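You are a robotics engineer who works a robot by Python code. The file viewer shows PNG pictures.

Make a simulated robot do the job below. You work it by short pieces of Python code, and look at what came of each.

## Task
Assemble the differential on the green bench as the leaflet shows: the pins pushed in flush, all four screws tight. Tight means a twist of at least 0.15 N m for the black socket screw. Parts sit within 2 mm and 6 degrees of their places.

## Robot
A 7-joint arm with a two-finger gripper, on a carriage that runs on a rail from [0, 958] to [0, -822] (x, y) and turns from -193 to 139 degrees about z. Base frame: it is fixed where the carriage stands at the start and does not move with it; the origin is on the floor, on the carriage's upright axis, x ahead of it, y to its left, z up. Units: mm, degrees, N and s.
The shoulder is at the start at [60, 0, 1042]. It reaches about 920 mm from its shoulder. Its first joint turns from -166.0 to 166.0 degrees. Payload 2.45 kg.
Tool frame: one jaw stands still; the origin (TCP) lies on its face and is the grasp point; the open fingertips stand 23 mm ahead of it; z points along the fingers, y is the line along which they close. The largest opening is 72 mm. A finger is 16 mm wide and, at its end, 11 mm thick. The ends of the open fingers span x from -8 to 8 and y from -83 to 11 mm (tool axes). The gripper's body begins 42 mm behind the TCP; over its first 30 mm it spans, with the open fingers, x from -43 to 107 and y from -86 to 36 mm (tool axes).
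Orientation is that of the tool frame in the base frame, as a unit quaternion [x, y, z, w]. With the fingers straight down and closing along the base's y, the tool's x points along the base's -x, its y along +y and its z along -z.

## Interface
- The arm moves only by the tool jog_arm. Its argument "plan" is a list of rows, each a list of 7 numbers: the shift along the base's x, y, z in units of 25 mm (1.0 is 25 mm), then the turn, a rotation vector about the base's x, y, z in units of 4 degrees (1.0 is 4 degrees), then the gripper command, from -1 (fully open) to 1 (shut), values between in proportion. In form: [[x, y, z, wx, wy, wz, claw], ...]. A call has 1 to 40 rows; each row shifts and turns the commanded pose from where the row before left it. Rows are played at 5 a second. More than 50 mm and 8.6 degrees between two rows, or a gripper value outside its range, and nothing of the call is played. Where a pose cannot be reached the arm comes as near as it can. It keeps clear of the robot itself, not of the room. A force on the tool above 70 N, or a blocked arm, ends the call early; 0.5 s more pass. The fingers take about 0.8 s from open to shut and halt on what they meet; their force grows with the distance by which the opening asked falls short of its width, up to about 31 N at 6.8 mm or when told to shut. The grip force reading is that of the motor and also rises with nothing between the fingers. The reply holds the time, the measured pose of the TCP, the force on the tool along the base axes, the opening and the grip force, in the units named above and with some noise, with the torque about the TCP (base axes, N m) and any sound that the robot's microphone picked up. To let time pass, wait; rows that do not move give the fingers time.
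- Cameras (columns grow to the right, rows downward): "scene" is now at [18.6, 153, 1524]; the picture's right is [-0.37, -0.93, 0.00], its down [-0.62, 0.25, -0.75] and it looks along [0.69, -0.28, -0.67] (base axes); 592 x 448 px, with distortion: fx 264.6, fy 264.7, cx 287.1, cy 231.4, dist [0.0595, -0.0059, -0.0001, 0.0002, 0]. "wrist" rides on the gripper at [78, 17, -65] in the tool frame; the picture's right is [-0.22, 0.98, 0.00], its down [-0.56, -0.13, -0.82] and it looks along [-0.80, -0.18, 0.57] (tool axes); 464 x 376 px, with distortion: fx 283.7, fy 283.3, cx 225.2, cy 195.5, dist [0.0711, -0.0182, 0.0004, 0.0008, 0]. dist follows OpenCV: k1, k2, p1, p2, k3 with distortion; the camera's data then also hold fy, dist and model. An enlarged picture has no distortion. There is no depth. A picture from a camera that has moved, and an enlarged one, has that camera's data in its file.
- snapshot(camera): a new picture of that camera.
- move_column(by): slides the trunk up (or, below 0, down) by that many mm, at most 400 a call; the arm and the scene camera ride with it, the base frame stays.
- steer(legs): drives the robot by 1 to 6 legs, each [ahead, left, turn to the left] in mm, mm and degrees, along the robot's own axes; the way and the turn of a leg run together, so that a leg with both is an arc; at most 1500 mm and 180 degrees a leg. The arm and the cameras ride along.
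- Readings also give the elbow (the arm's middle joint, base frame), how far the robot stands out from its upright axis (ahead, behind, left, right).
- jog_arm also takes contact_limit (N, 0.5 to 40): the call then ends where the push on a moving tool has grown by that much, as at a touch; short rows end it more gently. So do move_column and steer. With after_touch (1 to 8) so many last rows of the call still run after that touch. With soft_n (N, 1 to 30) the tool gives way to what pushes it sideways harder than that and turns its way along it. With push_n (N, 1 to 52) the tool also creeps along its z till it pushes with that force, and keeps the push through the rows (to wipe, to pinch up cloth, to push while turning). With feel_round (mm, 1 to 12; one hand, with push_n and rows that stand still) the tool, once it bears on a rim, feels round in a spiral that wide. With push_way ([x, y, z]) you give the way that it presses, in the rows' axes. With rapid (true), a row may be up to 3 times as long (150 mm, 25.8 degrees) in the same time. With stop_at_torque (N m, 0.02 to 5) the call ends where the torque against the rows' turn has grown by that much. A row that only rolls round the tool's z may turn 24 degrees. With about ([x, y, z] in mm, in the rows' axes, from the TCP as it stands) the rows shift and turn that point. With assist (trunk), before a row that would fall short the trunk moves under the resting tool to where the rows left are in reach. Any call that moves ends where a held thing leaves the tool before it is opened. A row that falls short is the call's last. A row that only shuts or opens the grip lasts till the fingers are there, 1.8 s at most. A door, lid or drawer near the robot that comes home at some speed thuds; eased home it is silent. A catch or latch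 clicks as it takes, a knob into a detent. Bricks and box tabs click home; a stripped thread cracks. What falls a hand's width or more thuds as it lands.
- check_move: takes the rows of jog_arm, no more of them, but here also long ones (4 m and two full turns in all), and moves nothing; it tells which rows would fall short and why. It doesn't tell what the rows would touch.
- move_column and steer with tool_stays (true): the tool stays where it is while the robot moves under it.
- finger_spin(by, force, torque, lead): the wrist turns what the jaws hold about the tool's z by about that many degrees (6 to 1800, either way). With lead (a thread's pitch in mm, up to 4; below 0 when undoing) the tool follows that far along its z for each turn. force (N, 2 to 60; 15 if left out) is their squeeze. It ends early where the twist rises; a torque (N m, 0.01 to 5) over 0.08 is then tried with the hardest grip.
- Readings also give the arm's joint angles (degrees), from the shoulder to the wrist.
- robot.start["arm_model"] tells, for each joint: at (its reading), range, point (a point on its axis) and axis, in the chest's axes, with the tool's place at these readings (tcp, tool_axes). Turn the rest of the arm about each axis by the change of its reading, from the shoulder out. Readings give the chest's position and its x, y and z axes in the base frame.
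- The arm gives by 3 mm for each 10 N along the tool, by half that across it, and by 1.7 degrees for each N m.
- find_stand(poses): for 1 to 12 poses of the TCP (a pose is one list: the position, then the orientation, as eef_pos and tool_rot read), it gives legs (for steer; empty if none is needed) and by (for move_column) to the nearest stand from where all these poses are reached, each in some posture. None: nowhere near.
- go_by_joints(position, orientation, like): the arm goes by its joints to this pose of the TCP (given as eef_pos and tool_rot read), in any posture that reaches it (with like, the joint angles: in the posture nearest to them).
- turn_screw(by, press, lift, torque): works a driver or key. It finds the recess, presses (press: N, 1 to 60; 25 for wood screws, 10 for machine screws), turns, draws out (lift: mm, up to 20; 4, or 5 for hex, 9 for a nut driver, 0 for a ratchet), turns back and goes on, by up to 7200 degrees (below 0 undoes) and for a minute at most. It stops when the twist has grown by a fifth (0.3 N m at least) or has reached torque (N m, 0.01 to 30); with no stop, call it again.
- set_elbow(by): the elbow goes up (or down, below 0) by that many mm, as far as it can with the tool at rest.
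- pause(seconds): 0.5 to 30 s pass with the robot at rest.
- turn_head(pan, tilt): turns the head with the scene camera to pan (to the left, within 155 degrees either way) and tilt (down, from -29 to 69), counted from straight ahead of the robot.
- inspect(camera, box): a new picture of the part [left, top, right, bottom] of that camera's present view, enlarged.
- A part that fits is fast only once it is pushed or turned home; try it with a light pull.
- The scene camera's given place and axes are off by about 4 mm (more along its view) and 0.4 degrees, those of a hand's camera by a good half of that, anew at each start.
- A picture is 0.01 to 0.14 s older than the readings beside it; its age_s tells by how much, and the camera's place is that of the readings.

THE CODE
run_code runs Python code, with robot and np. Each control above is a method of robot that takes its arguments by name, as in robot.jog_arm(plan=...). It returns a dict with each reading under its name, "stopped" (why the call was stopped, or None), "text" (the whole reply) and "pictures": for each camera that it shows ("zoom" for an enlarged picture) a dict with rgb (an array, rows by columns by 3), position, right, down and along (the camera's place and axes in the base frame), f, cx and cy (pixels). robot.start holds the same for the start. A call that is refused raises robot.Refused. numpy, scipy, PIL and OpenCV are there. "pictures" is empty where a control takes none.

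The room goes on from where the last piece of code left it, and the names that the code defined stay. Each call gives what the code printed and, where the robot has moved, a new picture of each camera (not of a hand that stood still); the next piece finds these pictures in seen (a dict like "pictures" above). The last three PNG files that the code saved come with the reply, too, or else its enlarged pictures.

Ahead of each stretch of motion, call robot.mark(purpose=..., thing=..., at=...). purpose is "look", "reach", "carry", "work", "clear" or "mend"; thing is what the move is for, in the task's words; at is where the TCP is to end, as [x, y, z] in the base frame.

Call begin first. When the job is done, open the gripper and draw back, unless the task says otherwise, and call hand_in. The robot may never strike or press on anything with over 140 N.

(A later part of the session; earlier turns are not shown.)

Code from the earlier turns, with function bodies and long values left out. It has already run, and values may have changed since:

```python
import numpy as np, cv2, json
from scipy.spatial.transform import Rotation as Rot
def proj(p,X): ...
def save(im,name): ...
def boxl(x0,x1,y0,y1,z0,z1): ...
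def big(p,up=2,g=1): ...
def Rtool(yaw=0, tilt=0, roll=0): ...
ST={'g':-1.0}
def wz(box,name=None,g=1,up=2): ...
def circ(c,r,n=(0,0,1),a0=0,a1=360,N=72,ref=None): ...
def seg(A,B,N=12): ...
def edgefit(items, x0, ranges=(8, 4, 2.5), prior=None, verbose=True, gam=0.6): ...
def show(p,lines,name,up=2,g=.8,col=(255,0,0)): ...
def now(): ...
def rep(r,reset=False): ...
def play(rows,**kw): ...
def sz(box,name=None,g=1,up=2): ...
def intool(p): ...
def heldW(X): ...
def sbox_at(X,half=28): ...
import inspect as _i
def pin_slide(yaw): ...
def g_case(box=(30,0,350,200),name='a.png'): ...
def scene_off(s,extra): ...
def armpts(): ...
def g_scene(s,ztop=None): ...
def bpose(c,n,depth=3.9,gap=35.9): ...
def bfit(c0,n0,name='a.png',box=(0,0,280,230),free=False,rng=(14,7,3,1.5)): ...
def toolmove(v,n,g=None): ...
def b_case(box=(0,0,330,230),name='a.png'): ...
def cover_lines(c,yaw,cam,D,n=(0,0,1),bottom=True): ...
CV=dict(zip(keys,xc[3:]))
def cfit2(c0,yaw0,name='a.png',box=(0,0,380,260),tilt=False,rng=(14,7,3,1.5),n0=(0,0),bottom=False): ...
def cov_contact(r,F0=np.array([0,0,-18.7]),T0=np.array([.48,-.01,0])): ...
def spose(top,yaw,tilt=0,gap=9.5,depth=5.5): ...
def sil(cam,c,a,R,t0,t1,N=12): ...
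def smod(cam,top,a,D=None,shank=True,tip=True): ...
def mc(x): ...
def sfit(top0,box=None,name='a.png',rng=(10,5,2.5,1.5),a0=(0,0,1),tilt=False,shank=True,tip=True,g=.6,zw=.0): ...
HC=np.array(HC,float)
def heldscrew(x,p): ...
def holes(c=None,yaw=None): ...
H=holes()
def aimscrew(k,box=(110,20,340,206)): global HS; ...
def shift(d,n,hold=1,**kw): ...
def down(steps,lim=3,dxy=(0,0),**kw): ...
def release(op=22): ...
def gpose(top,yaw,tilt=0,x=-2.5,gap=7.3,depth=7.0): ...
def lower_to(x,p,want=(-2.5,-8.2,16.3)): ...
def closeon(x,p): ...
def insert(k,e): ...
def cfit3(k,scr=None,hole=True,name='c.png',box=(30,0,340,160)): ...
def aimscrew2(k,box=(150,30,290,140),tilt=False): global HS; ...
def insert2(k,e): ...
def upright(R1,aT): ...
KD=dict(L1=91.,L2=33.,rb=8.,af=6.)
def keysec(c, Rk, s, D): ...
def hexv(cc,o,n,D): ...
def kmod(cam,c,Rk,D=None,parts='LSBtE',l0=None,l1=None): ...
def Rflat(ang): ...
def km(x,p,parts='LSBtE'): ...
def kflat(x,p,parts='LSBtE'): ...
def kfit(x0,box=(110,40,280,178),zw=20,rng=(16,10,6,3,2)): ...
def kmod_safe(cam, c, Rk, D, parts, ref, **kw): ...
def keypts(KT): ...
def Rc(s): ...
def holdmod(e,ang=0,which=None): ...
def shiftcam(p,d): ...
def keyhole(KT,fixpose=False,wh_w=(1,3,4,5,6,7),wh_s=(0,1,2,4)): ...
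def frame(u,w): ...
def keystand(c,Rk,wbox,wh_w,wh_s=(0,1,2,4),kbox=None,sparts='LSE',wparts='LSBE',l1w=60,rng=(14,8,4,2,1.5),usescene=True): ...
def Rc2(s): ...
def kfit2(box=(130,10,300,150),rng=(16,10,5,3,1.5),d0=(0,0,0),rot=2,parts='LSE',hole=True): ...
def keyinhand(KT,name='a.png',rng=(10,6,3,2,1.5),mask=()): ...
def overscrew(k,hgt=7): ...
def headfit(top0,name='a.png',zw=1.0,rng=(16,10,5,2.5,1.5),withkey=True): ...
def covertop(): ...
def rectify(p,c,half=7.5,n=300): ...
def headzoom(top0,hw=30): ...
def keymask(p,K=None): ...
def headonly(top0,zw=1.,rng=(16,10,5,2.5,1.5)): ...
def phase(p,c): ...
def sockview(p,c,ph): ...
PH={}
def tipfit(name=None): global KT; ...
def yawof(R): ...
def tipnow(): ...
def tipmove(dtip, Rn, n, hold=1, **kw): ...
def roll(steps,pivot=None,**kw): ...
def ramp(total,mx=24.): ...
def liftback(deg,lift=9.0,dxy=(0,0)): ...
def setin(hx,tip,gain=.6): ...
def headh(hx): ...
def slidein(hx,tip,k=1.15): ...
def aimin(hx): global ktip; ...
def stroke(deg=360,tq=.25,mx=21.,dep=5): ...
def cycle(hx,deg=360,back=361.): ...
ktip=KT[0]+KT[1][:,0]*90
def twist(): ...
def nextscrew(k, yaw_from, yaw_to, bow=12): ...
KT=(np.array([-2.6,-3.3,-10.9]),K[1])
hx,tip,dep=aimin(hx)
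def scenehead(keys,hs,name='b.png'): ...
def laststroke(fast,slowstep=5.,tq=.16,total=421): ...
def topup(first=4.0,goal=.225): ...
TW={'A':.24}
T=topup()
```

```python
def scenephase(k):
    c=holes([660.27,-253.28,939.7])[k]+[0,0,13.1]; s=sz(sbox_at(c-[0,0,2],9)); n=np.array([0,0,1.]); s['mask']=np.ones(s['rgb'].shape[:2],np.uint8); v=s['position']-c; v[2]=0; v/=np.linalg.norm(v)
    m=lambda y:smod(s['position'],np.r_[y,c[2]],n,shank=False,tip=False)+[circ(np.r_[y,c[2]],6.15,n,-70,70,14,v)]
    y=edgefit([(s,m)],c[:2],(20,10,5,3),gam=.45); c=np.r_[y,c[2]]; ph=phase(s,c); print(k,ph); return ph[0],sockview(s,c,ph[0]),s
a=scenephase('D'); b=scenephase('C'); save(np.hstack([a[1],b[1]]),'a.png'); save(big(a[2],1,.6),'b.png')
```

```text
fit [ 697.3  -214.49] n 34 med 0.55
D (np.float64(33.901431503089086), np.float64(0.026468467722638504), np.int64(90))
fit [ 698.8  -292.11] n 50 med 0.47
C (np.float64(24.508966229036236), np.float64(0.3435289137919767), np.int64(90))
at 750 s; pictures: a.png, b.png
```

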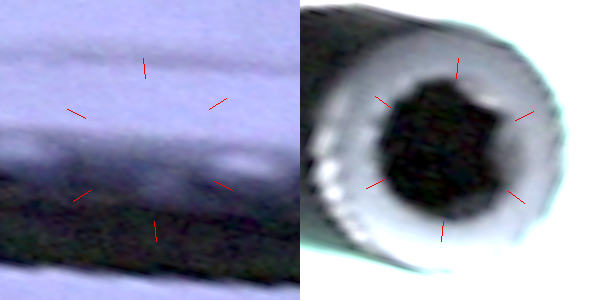

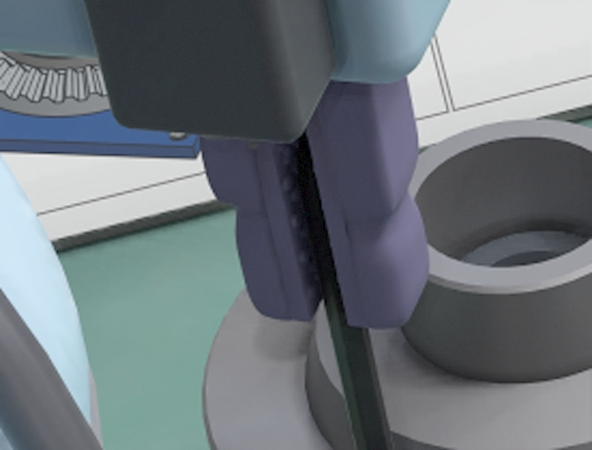

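```python
def liftout(back=6.):
    P,R=now(); robot.mark(purpose='clear',thing='screw',at=[float(a) for a in P+[0,0,9]])
    rows=[[0,0,0,0,0,back/8,1]]*2+[[0,0,s_/25,0,0,0,1] for s_ in(1.5,3,3,2)]
    r=robot.jog_arm(plan=rows,about=[float(a) for a in R@ktip]); rep(r,reset=True)
liftout()
src=_i.getsource(nextscrew).replace('def nextscrew(k,yaw_from,yaw_to,bow=12)','def nextscrew(k,yaw_from,yaw_to,bow=12,hgt=6.5)').replace('13.5+6.5','13.5+hgt'); exec(src)
y=yawof(now()[1]); nextscrew('D',y-360 if y>0 else y,150,hgt=15)
K=keyinhand(KT,name='b.png'); KT=(KT[0],K[1]); ktip=tipfit()
hx,p,m=headonly(H['D']+[0,0,13.5]); ph=phase(p,hx); print(hx,ph,twist()); save(sockview(p,hx,ph[0]),'c.png'); show(p,m(hx),'a.png',g=.5)
```

```text
t 751.1 P [ 619.27 -215.14 1060.33] meas-cmd [-0.12  0.21 10.04] [-0.05 -0.14  5.43] F [0.0, 0.0, 0.3] T [-0.03, -0.03, -0.01] op 6.1 gf 30.3 q [-44.6, 50.6, -65.6, 83.6, 19.7, 89.7, 154.6] stop None []
min clear 7.849558738454048
t 756.4 P [ 695.38 -216.97 1074.74] meas-cmd [76.11 -1.84 14.41] [ 0.74  0.23 -4.46] F [-0.2, 0.6, -0.6] T [0.0, 0.0, -0.01] op 6.1 gf 30.9 q [2.4, 47.9, 23.6, 58.9, -44.5, 91.1, -159.0] stop None []
yaw 150.2 z [-0.  0. -1.]
fit [ 0.15  0.03  0.69  0.25 -0.46  0.24] n 125 med 0.23
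corner [ -2.45  -3.27 -10.21] tip [-0.2  -3.34 79.76] u [ 0.03 -0.    1.  ] w [ 1.   -0.03 -0.03]
tip in tool [ 0.48 -3.16 79.05]
fit [ 698.72 -213.86  982.03] n 58 med 0.29
[ 698.72 -213.86  982.03] (np.float64(55.223729635729164), np.float64(0.5814432211849904), np.int64(90)) 1.7100418713334837
at 756 s; pictures: scene, wrist, b.png, c.png, a.png
```

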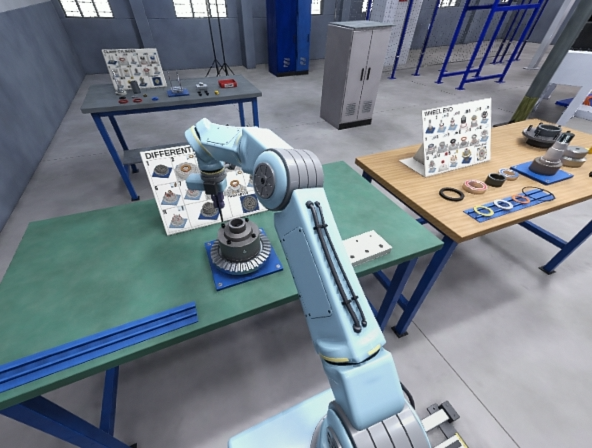

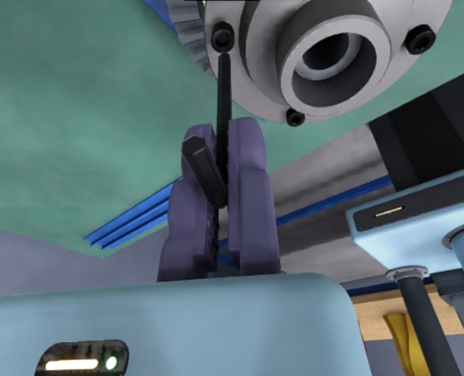

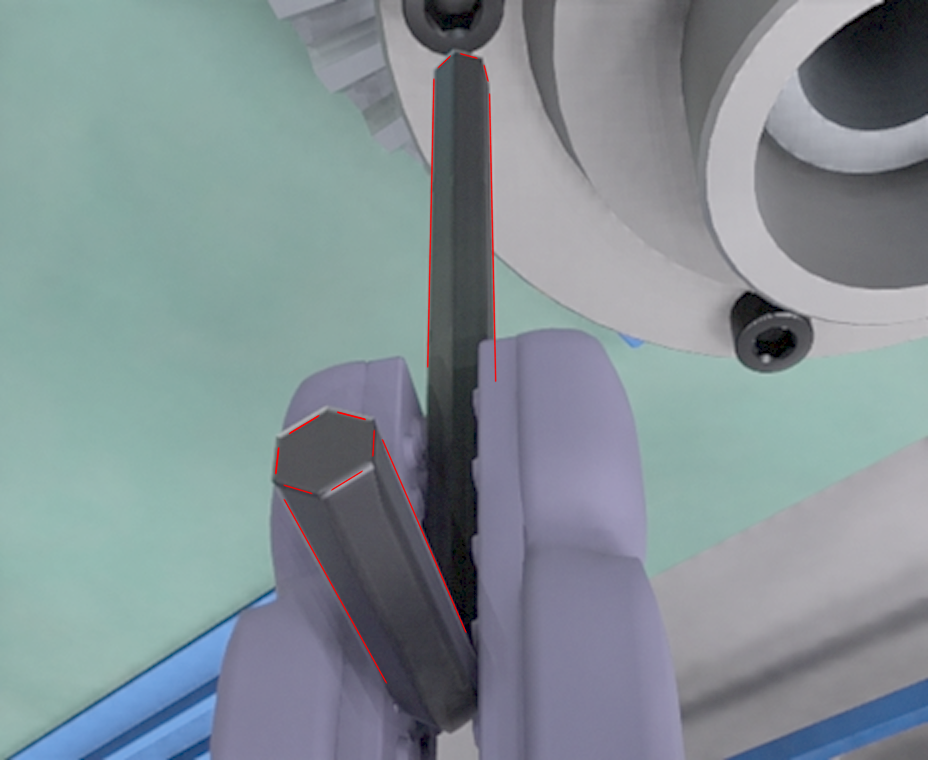

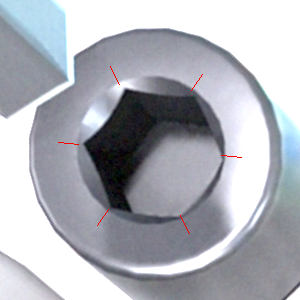

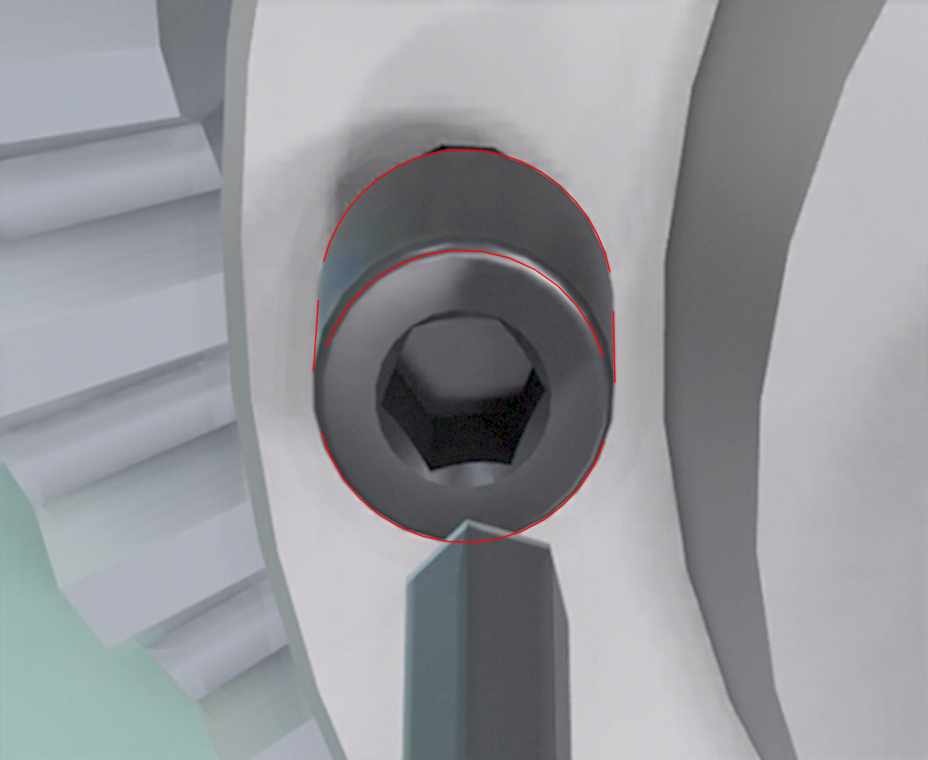

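```python
PH['D']=ph[0]; e=hx-tipnow(); print(e)
tipmove([e[0]*.8,e[1]*.8,e[2]+4],Rtool(PH['D']+120-twist()),4); print(yawof(now()[1]))
hx,tip,dep=aimin(hx)
if dep>1.5:
    P,R=now(); robot.mark(purpose='work',thing='screw',at=[float(a) for a in P-[0,0,5]])
    r=stroke(384,dep=dep); hx,tip,hh_=headh(hx-[0,0,1.3])
```

```text
[  1.42   0.26 -13.67]
t 758.1 P [ 698.64 -216.58 1064.67] meas-cmd [ 1.29  0.53 -0.51] [ 0.08 -0.04 -0.42] F [0.4, 0.8, 0.3] T [-0.07, 0.04, 0.01] op 6.1 gf 29.8 q [14.9, 57.3, 58.4, 59.2, -77.4, 101.2, -172.0] stop None []
173.09268769631078
tip in tool [ 0.48 -3.12 79.05]
fit [ 699.32 -213.43  981.62] n 55 med 0.28
head [ 699.32 -213.43  981.62] tip [ 699.54 -213.42  985.63] err [-0.22 -0.01 -4.01]
t 760.2 P [ 698.32 -216.26 1055.6 ] meas-cmd [0.8  0.83 2.14] [ 0.23  0.15 -0.41] F [-1.9, 0.0, 1.0] T [0.04, 0.14, -0.02] op 6.1 gf 30.6 q [15.0, 57.9, 58.2, 59.9, -77.1, 100.1, -171.2] stop None []
went 9.1
fit [ 699.04 -213.03  981.46] n 53 med 0.26
head [ 699.04 -213.03  981.46] tip [ 698.98 -212.89  976.57] err [ 0.07 -0.13  4.89]
t 766.2 P [ 696.53 -214.2  1055.52] meas-cmd [-1.27  2.61  1.31] [ -0.26   0.62 -24.34] F [-4.9, 1.1, 0.0] T [0.09, 0.31, -0.01] op 6.1 gf 31.1 q [-26.0, 52.6, -40.9, 59.8, 4.0, 93.7, 173.6] stop None []
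yaw 149.0 z [-0.01 -0.   -1.  ]
fit [ 661.17 -251.94  939.79] n 107 med 0.26
fit [ 699.47 -213.74  980.  ] n 53 med 0.23
head [ 699.47 -213.74  980.  ] tip [ 697.64 -211.87  976.45] err [ 1.83 -1.87  3.54]
head h 40.2 tip h 36.66
at 766 s; pictures: scene, wrist, c.png, a.png
```

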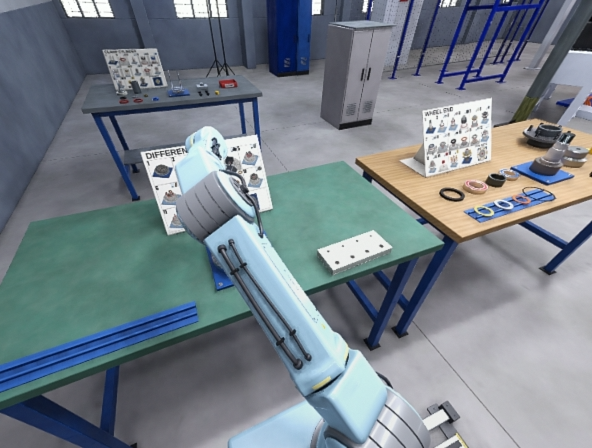

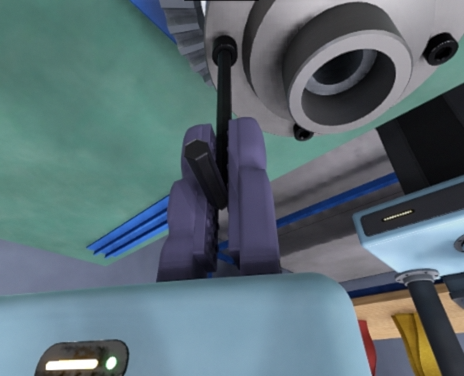

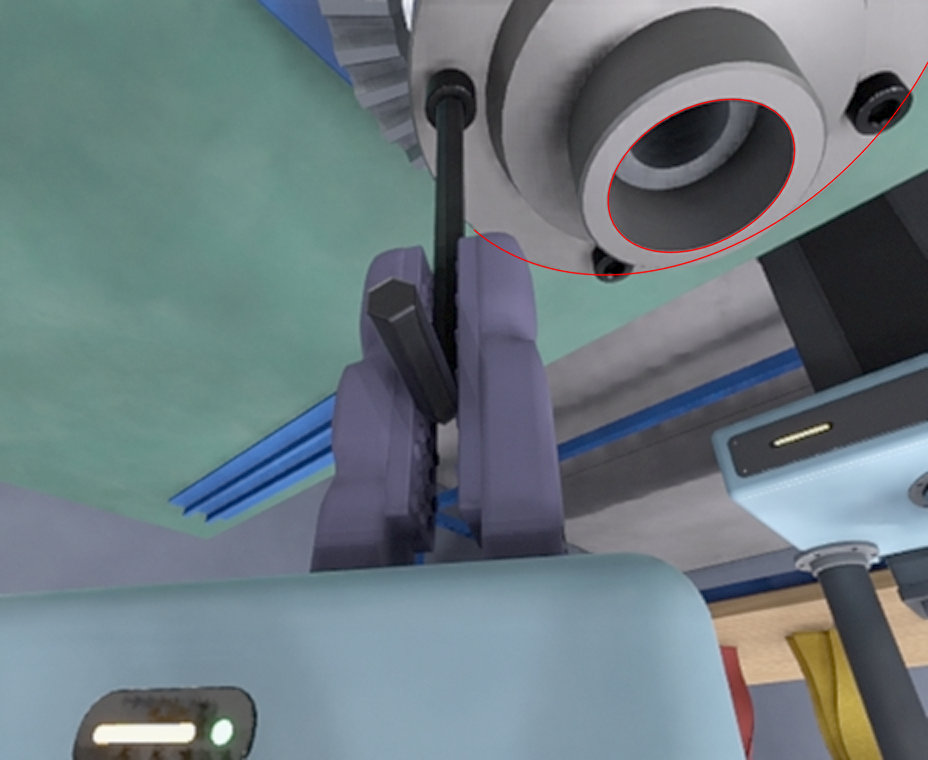

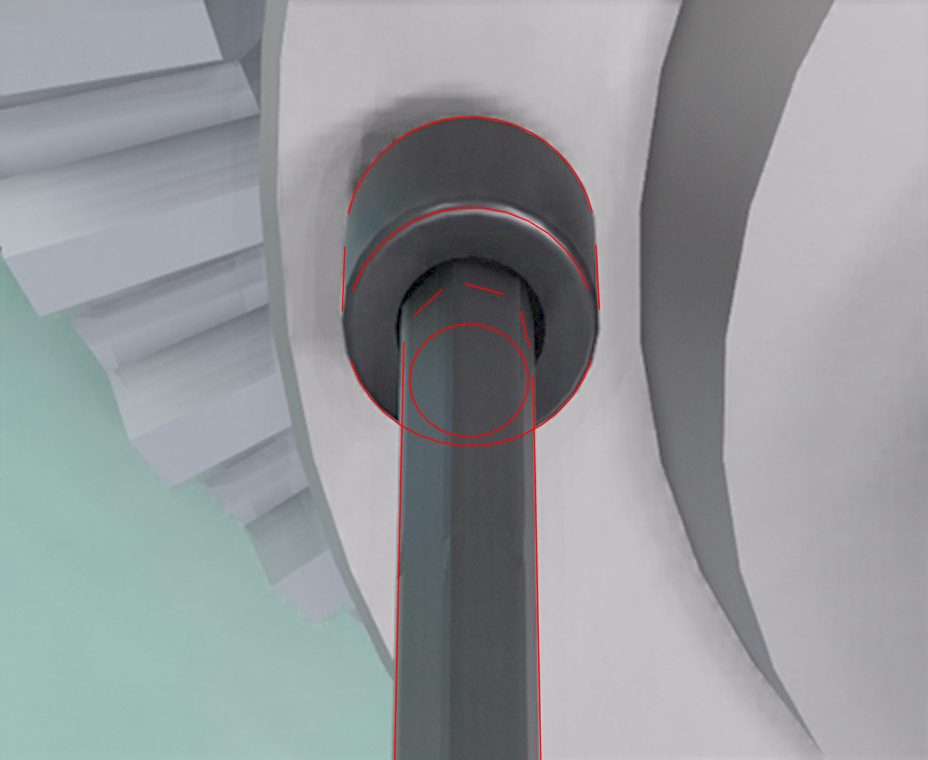

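```python
def keyinsocket(hx,dep=4.8,name='b.png'):
    P,R=now(); hT=R.T@(hx-P); p=wz([120,40,330,215]); pt=intool(p)
    mk=np.ones(p['rgb'].shape[:2],np.uint8); cv2.fillConvexPoly(mk,cv2.convexHull(proj(pt,np.vstack(boxl(-8.5,8.5,-.3,15,-45,23.5))).astype(np.int32)),0); pt['mask']=cv2.erode(mk,np.ones((5,5),np.uint8))
    c,Rk=KT; Rk=frame(hT-np.array([-2,-3.2,-10.5]),Rk[:,1]); c=np.array([-2,-3.2,-10.5])
    def pose(x): return c+x[:3],Rot.from_rotvec(np.radians(x[3:6])).as_matrix()@Rk
    m=lambda x:kmod_safe(pt['position'],*pose(x),KD,'LSE',(c,Rk),l0=40,l1=78)+[seg(*(hexv(*keysec(*pose(x),('S',KD['L2']),KD),pose(x)[1][:,2],KD)[[i,(i+1)%6]]),6)[1:-1] for i in range(6)]
    def pr(x):
        c1,R1=pose(x); q=c1+R1[:,0]*((hT[2]-c1[2])/R1[2,0]); return np.r_[x*[.3,1,.3,1,.1,1],(q-hT)[:2]*10]
    x=edgefit([(pt,m)],np.zeros(6),(12,8,4,2,1.5),prior=pr,gam=.4); show(pt,m(x),name,g=.5)
    K=pose(x); print('head in tool',hT,'corner',K[0],'tip',K[0]+K[1][:,0]*90,'u',K[1][:,0].round(3),'w',K[1][:,1].round(3)); return K
K=keyinsocket(hx); P,R=now(); print(R.T@np.array(ST['r']['ft_force']))
```

```text
fit [-0.59 -0.3   0.02  0.01  0.41  1.85] n 112 med 0.28
head in tool [ 2.98 -2.43 75.48] corner [ -2.59  -3.5  -10.48] tip [ 3.23 -2.53 79.33] u [0.07 0.01 1.  ] w [ 1.    0.   -0.07]
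[-4.77  1.58  0.05]
at 766 s; pictures: b.png
```

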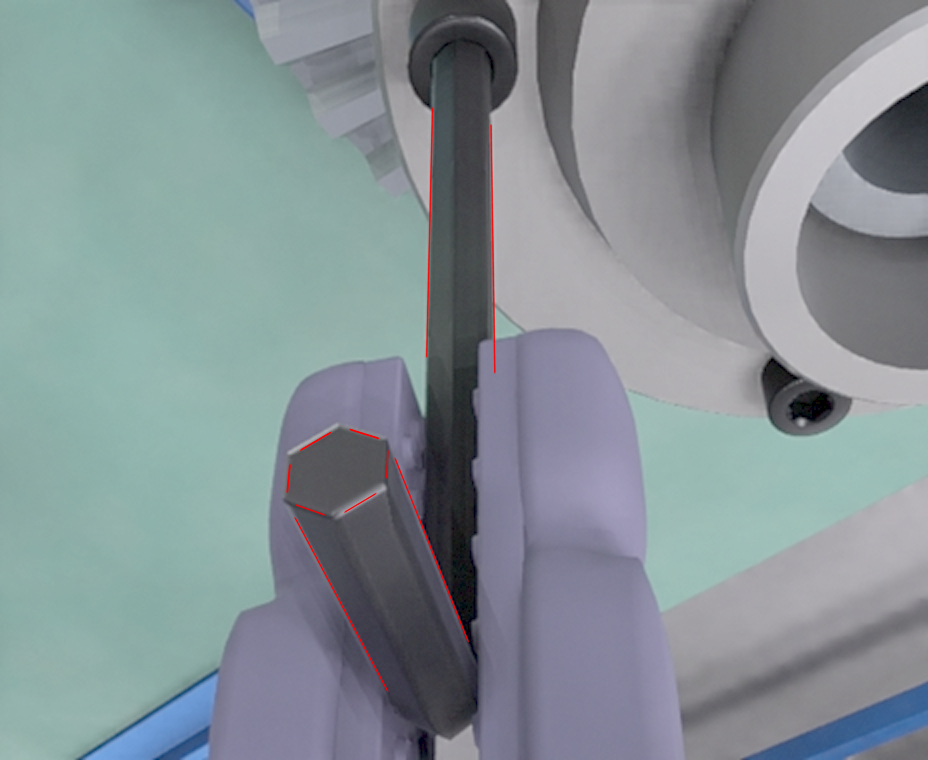

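```python
KT=K; ktip=KT[0]+KT[1][:,0]*90
P,R=now(); robot.mark(purpose='mend',thing='hex key',at=[float(a) for a in P+R[:,0]*3])
play(toolmove([4,0,0],5,1)+[[0,0,0,0,0,0,1]]*2); P,R=now(); print(R.T@np.array(ST['r']['ft_force']))
hx,tip=headfit(hx,zw=.5); K=keyinsocket(hx)
```

```text
t 767.7 P [ 700.22 -216.38 1055.69] meas-cmd [ 0.32 -0.15  0.26] [ 0.22 -0.19 -0.17] F [-2.9, 2.0, 1.4] T [0.19, 0.22, 0.01] op 6.1 gf 30.5 q [-28.9, 56.0, -51.5, 58.6, 11.0, 98.4, 167.4] stop None ['mean force: [-2.93, 2.28, 0.32]']
[-3.53 -0.21 -1.37]
fit [ 698.79 -212.35  980.03] n 38 med 0.22
head [ 698.79 -212.35  980.03] tip [ 703.64 -215.66  976.33] err [-4.86  3.32  3.7 ]
fit [-0.51 -0.18 -0.38 -0.03  0.34 -0.32] n 109 med 0.26
head in tool [-2.68 -2.86 75.68] corner [ -2.51  -3.38 -10.88] tip [-2.68 -2.97 79.12] u [-0.    0.01  1.  ] w [ 1. -0.  0.]
at 768 s; pictures: scene, wrist, a.png, b.png
```

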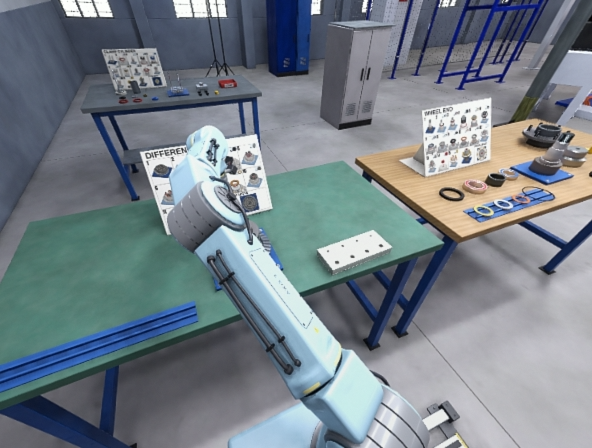

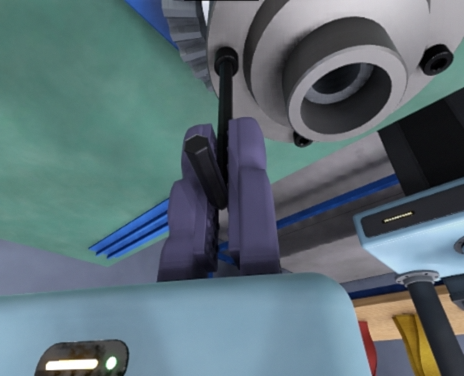

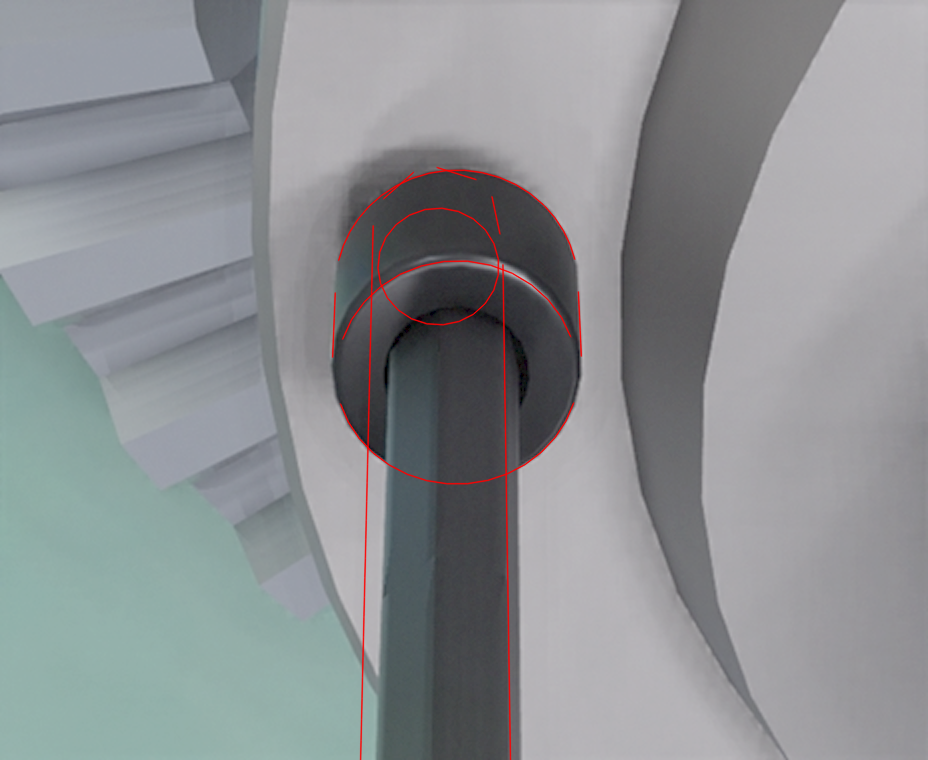

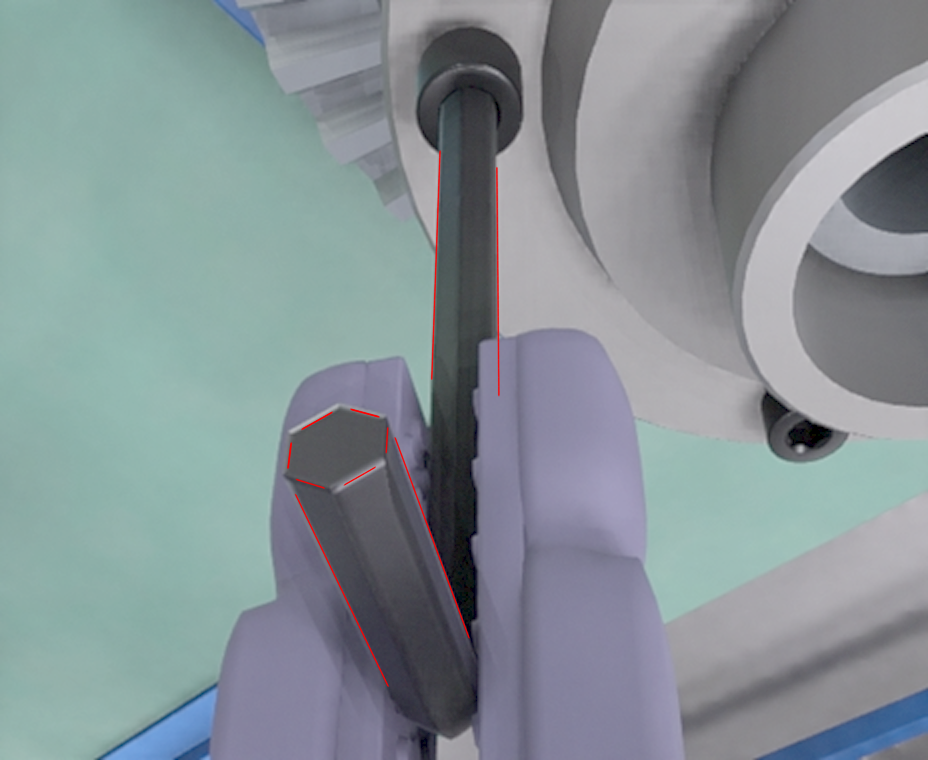

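```python
KT=K; ktip=KT[0]+KT[1][:,0]*90
P,R=now(); robot.mark(purpose='work',thing='screw',at=[float(a) for a in P-[0,0,5]])
def liftback(deg,lift=9.0,relax=True):
    P,R=now(); pv=R@ktip; z=np.array([0,0,-1.]); F=np.array(ST['r']['ft_force'],float); d=F[:2]*.3 if relax and np.linalg.norm(F[:2])>2 else np.zeros(2)
    rows=[[float(d[0]/25*g),float(d[1]/25*g),lift*f/25,0,0,0,1] for f,g in((.2,1),(.48,0),(.32,0))]+[[0,0,0]+[float(a) for a in z*s_/4]+[1] for s_ in ramp(-deg,23.5)]+[[0,0,0,0,0,0,1]]
    r=robot.jog_arm(plan=rows,about=[float(a) for a in pv]); rep(r,reset=True); print('yaw',round(yawof(now()[1]),1),'z',now()[1][:,2].round(3)); return r
def cycle(hx,deg=360,back=361.,lift=9.5,mx=17.):
    liftback(back,lift); hx,tip,dep=aimin(hx)
    if dep<1.5: print('NOT IN'); return hx,None
    r=stroke(deg,dep=dep,mx=mx); hx,tip,hh_=headh(hx-[0,0,1.25*deg/360]); return hx,(None if r['stopped'] else hh_)
hx,hh_=cycle(hx,348,lift=8.5)
```

```text
t 772.4 P [ 700.02 -216.52 1064.28] meas-cmd [ 0.01 -0.24  8.76] [-0.2  -0.63  1.36] F [-0.3, -0.3, -0.3] T [0.0, -0.05, -0.04] op 6.1 gf 30.1 q [3.5, 49.5, 26.6, 58.3, -47.8, 91.1, -157.7] stop None []
yaw 150.4 z [ 0. -0. -1.]
tip in tool [-2.93 -2.93 79.12]
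fit [ 698.59 -213.11  980.17] n 54 med 0.21
head [ 698.59 -213.11  980.17] tip [ 698.93 -212.87  985.14] err [-0.34 -0.24 -4.98]
t 774.5 P [ 699.88 -217.1  1052.71] meas-cmd [ 0.06 -0.56  0.64] [ 0.08  0.02 -0.19] F [-1.2, 0.7, 2.6] T [0.05, 0.02, -0.02] op 6.1 gf 30.5 q [3.8, 49.8, 26.8, 59.7, -47.2, 89.0, -156.3] stop None []
went 11.6
fit [ 699.11 -213.54  979.29] n 50 med 0.23
head [ 699.11 -213.54  979.29] tip [ 698.78 -213.33  973.58] err [ 0.33 -0.21  5.71]
t 779.9 P [ 700.86 -217.32 1052.27] meas-cmd [ 1.02 -0.59 -0.03] [ 0.04  0.55 11.73] F [-1.7, 1.1, 2.8] T [0.09, 0.19, 0.03] op 6.1 gf 30.3 q [-29.3, 56.6, -52.4, 58.7, 11.7, 98.3, 154.0] stop None []
yaw 162.1 z [-0.01 -0.   -1.  ]
fit [ 660.69 -252.29  940.41] n 114 med 0.28
fit [ 698.78 -214.19  979.04] n 50 med 0.2
head [ 698.78 -214.19  979.04] tip [ 698.29 -213.98  973.15] err [ 0.5  -0.21  5.9 ]
head h 38.64 tip h 32.74
at 780 s; pictures: scene, wrist, c.png, a.png
```

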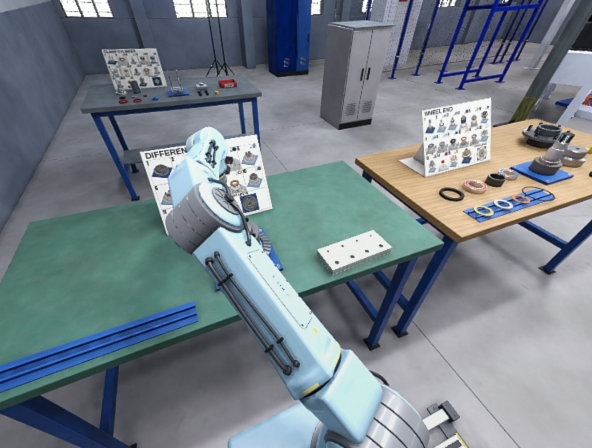

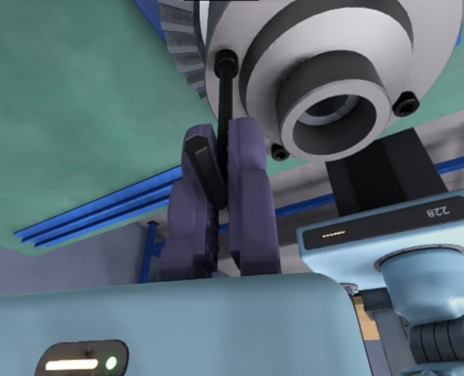

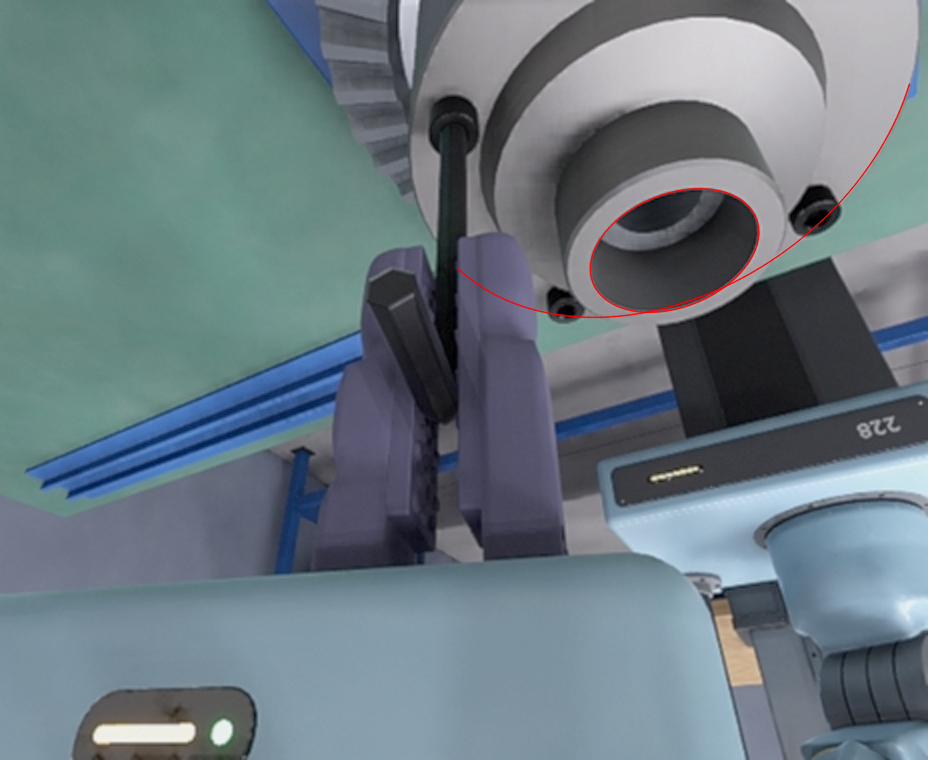

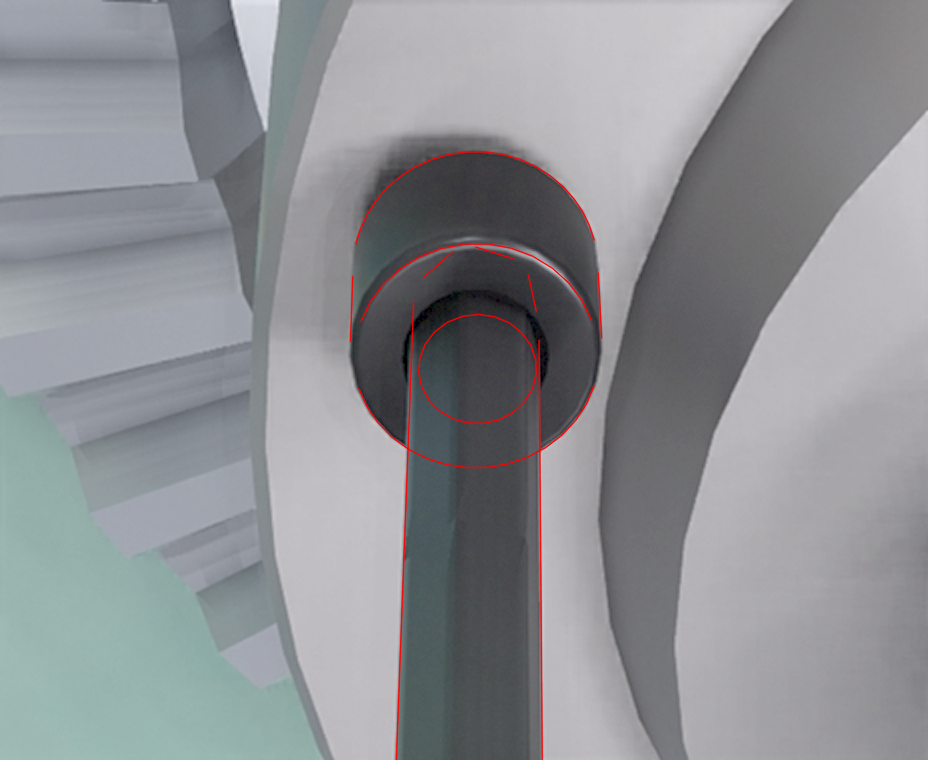

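```python
hx,hh_=cycle(hx,366)
if hh_:
    liftback(361,9.5); hx,tip,dep=aimin(hx); print(dep); hx,tip,hh2=headh(hx)
    o=scenehead('ABCD',[36,36,41,37.2])
```

```text
t 784.5 P [ 700.68 -215.49 1060.68] meas-cmd [-0.18  1.83  8.41] [-0.03 -0.41  1.22] F [0.0, 0.0, -0.4] T [-0.03, -0.06, 0.03] op 6.1 gf 30.9 q [4.1, 50.0, 28.3, 58.5, -49.2, 91.1, -169.8] stop None []
yaw 163.3 z [-0.   -0.01 -1.  ]
tip in tool [-2.93 -2.95 79.12]
fit [ 699.33 -213.06  978.67] n 55 med 0.28
head [ 699.33 -213.06  978.67] tip [ 698.6  -212.21  981.54] err [ 0.73 -0.85 -2.87]
t 786.5 P [ 701.85 -217.44 1057.21] meas-cmd [ 0.77 -1.48  6.5 ] [-0.03 -0.02 -0.22] F [0.4, -0.2, -0.3] T [-0.02, 0.01, 0.0] op 6.1 gf 30.2 q [4.2, 50.3, 28.3, 58.6, -49.1, 90.6, -169.5] stop stopped in row 7: the force on the tool changed by as much as was asked; the commanded pose now lies on the row's line, as far along as the tool got []
went 3.5
fit [ 699.49 -213.53  979.08] n 53 med 0.25
head [ 699.49 -213.53  979.08] tip [ 699.81 -214.19  978.07] err [-0.32  0.66  1.01]
t 788.0 P [ 701.72 -217.43 1057.2 ] meas-cmd [ 0.24 -0.75 -0.01] [ 0.05 -0.12 -0.01] F [0.6, 0.5, 2.8] T [-0.01, -0.04, 0.03] op 6.1 gf 30.5 q [4.3, 50.2, 28.3, 58.8, -49.0, 90.4, -169.3] stop None ['mean force: [0.46, 0.16, 2.89]']
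went 0.0
fit [ 699.58 -213.48  979.2 ] n 55 med 0.23
head [ 699.58 -213.48  979.2 ] tip [ 699.84 -214.11  978.06] err [-0.27  0.63  1.14]
t 789.9 P [ 700.43 -216.24 1053.06] meas-cmd [-0.98  0.47 -4.14] [-0.04  0.11 -0.02] F [0.5, 0.1, 1.1] T [-0.02, 0.03, 0.02] op 6.1 gf 30.6 q [4.3, 50.3, 28.3, 59.3, -48.9, 89.7, -168.8] stop None ['mean force: [-0.13, -0.42, -0.06]']
went 4.1
fit [ 698.8  -213.32  979.16] n 51 med 0.22
head [ 698.8  -213.32  979.16] tip [ 698.41 -212.97  973.92] err [ 0.39 -0.35  5.24]
t 795.6 P [ 700.78 -217.56 1050.68] meas-cmd [ 0.35 -1.32 -2.38] [ 0.42  0.04 -6.15] F [-1.2, -0.6, 3.0] T [-0.02, 0.05, 0.03] op 6.1 gf 30.4 q [-30.2, 57.1, -54.5, 59.6, 13.7, 98.2, 158.1] stop None []
yaw 156.9 z [-0.  0. -1.]
fit [ 661.01 -252.13  939.41] n 112 med 0.24
fit [ 699.55 -213.96  977.51] n 51 med 0.24
head [ 699.55 -213.96  977.51] tip [ 699.09 -213.51  971.57] err [ 0.46 -0.45  5.94]
head h 38.1 tip h 32.16
t 800.1 P [ 699.55 -217.54 1059.72] meas-cmd [-1.23  0.03  9.04] [-0.27 -0.2   1.38] F [0.2, 0.8, 0.2] T [-0.01, 0.01, -0.02] op 6.1 gf 30.0 q [4.1, 49.6, 27.6, 59.3, -48.0, 90.0, -164.7] stop None []
yaw 158.3 z [ 0. -0. -1.]
tip in tool [-2.92 -2.94 79.12]
fit [ 699.04 -214.09  978.63] n 56 med 0.28
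head [ 699.04 -214.09  978.63] tip [ 698.06 -213.91  980.59] err [ 0.98 -0.18 -1.95]
t 802.5 P [ 700.15 -216.96 1051.04] meas-cmd [0.06 0.67 0.42] [ 0.3   0.47 -0.14] F [-2.1, -0.5, 1.3] T [0.02, 0.11, 0.03] op 6.1 gf 30.6 q [4.1, 50.5, 27.5, 59.1, -47.8, 89.7, -164.5] stop stopped in row 8: the force on the tool changed by as much as was asked; the commanded pose now lies on the row's line, as far along as the tool got []
went 8.7
fit [ 698.55 -213.29  977.95] n 50 med 0.24
head [ 698.55 -213.29  977.95] tip [ 698.02 -212.91  971.94] err [ 0.53 -0.38  6.01]
6.009697509956254
fit [ 659.97 -251.44  939.77] n 113 med 0.27
fit [ 698.56 -213.3   977.97] n 50 med 0.27
head [ 698.56 -213.3   977.97] tip [ 698.02 -212.91  971.94] err [ 0.54 -0.39  6.02]
head h 38.2 tip h 32.18
[ 660.35 -253.14  939.7 ] {'A': 35.79, 'B': 35.91, 'C': 41.17, 'D': 37.42}
at 802 s; pictures: scene, wrist, c.png, a.png, b.png
```

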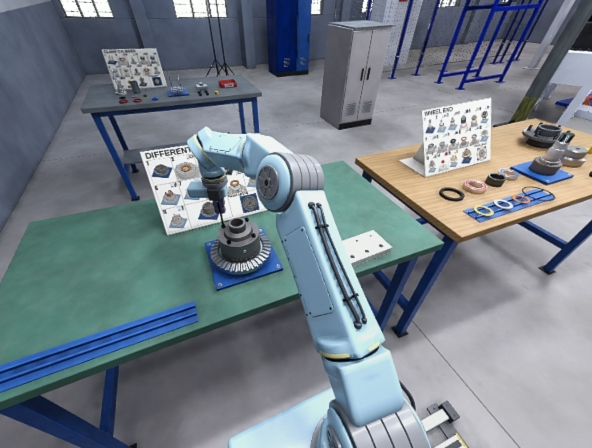

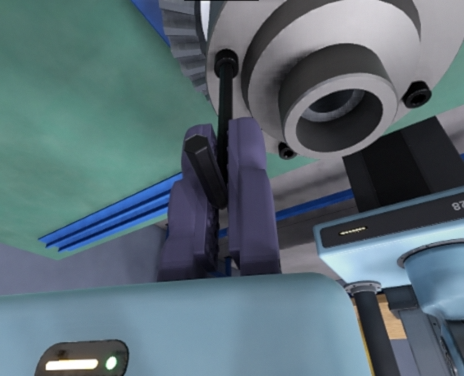

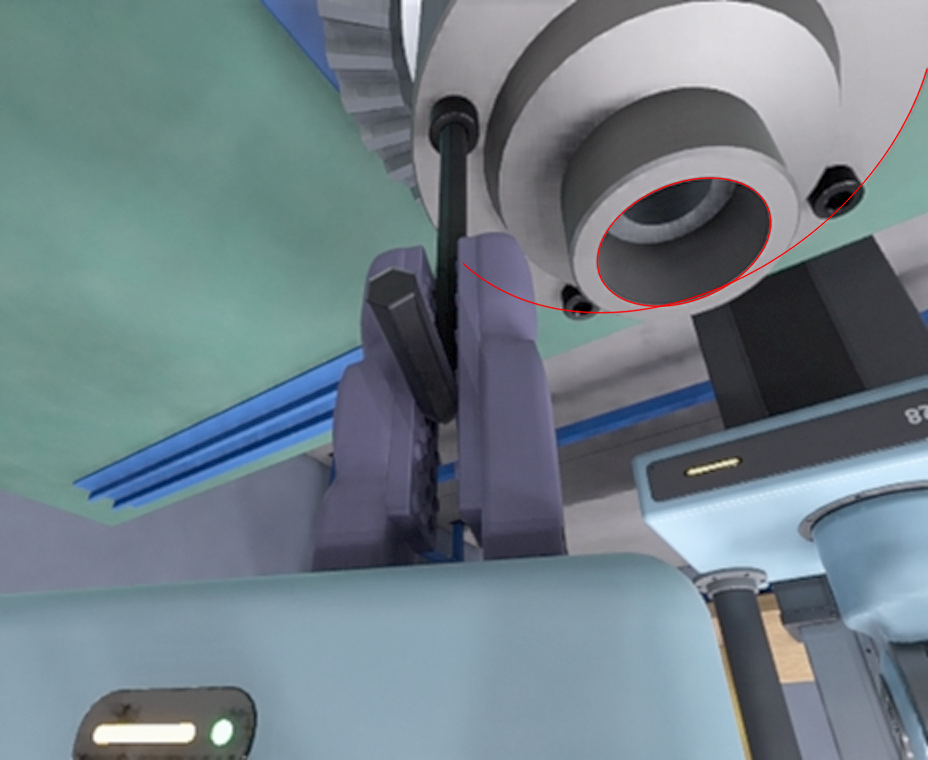

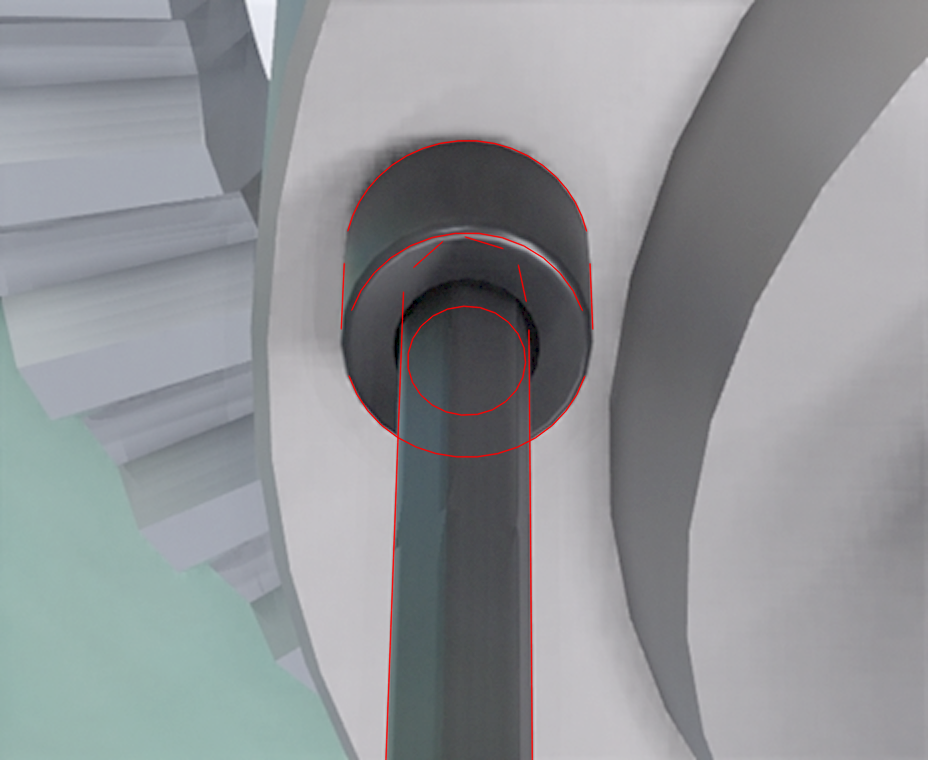

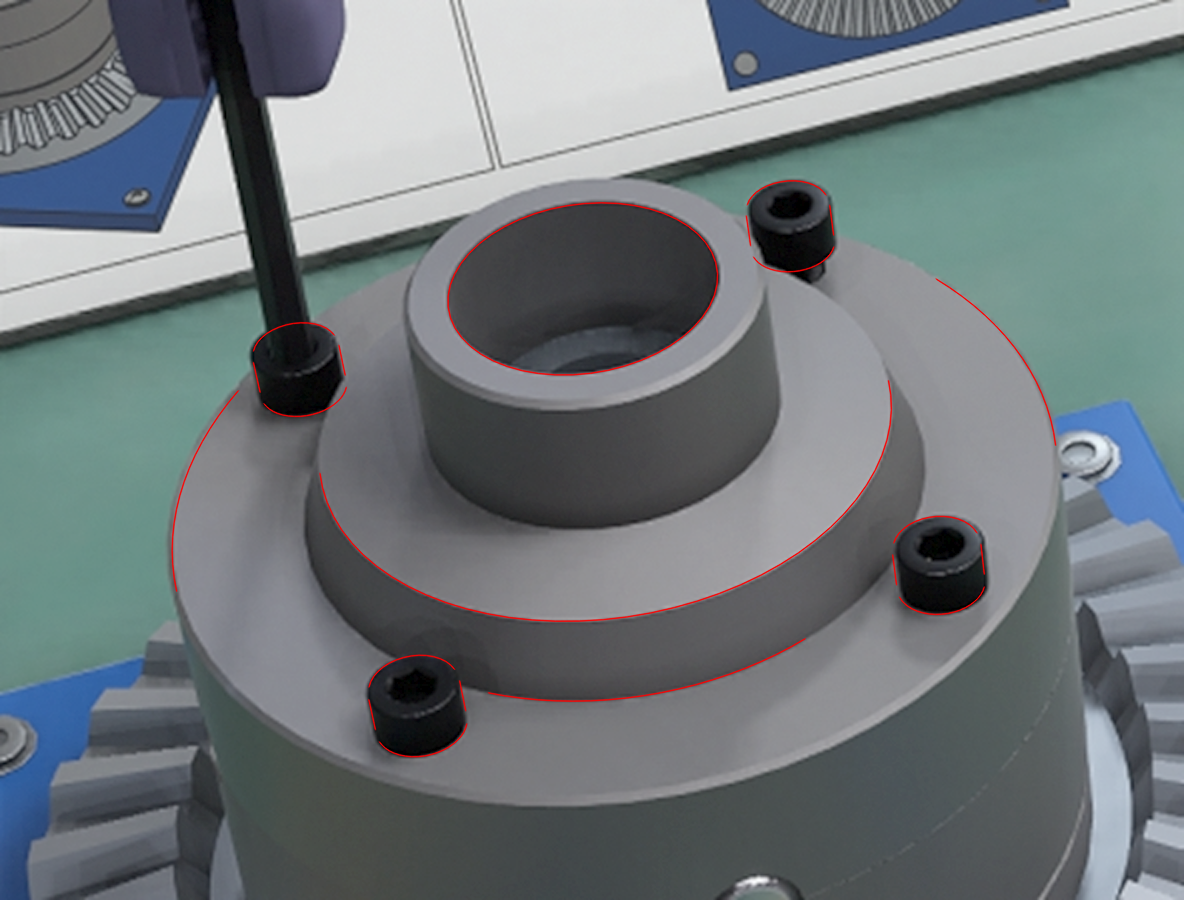

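```python
def laststroke(fast,slowstep=5.,tq=.16,total=421,mx=18.):
    st=[8,15]; m=int(np.ceil((fast-35)/mx)); st+=[(fast-35)/m]*m+[12]; n=min(40-len(st),int((total-fast)/slowstep)); st+=[slowstep]*n
    y0=yawof(now()[1]); r=roll(st,push_n=4,stop_at_torque=tq); print('rows',len(st),'turned mod 360',round((y0-yawof(now()[1]))%360,1)); return r
r=laststroke(295,total=400)
if r['stopped'] and 'torque' in r['stopped']: T=topup(4.5); TW['D']=T[-1]
p=wz([150,30,300,215],'a.png',g=.55)
```

```text
t 809.8 P [ 701.14 -216.41 1049.66] meas-cmd [ 0.99  0.55 -1.38] [-0.5  -0.36  6.96] F [0.1, -1.3, 0.1] T [-0.05, 0.01, 0.0] op 6.5 gf 30.1 q [-29.7, 56.6, -52.6, 59.5, 12.4, 97.0, 151.3] stop stopped in row 31: the torque grew by the amount asked; the commanded pose is now the measured one []
yaw 165.1 z [-0.   -0.01 -1.  ]
rows 39 turned mod 360 353.0
t 811.1 P [ 700.75 -216.68 1049.87] meas-cmd [-0.39 -0.26  0.21] [-0.04 -0.06 -4.06] F [-1.8, -0.6, 2.6] T [-0.01, -0.1, 0.22] op 6.5 gf 30.3 q [-30.1, 56.9, -53.8, 59.7, 13.2, 97.3, 154.7] stop None ['mean force: [-1.52, -0.08, 2.59]']
yaw 161.1 z [ 0.   -0.01 -1.  ]
t 812.0 P [ 700.65 -216.16 1050.27] meas-cmd [-0.1   0.52  0.39] [-0.41 -0.03 -0.88] F [-1.9, -0.5, 2.4] T [-0.14, -0.01, 0.16] op 6.5 gf 30.9 q [-30.4, 57.1, -54.2, 59.6, 13.1, 97.4, 155.6] stop None ['mean force: [-1.75, -0.85, 2.58]']
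yaw 160.2 z [ 0.   -0.01 -1.  ]
t 812.9 P [ 701.   -216.64 1049.44] meas-cmd [ 0.35 -0.48 -0.83] [ 0.19  0.26 -1.59] F [-2.4, 0.7, 3.4] T [-0.18, -0.09, 0.29] op 6.5 gf 30.1 q [-30.2, 57.3, -54.4, 59.2, 13.1, 98.2, 156.8] stop None ['mean force: [-3.07, 0.44, 3.13]']
yaw 158.6 z [-0.   -0.01 -1.  ]
twist [0.22, 0.16, 0.29] opening 6.5
at 813 s; pictures: scene, wrist, a.png
```

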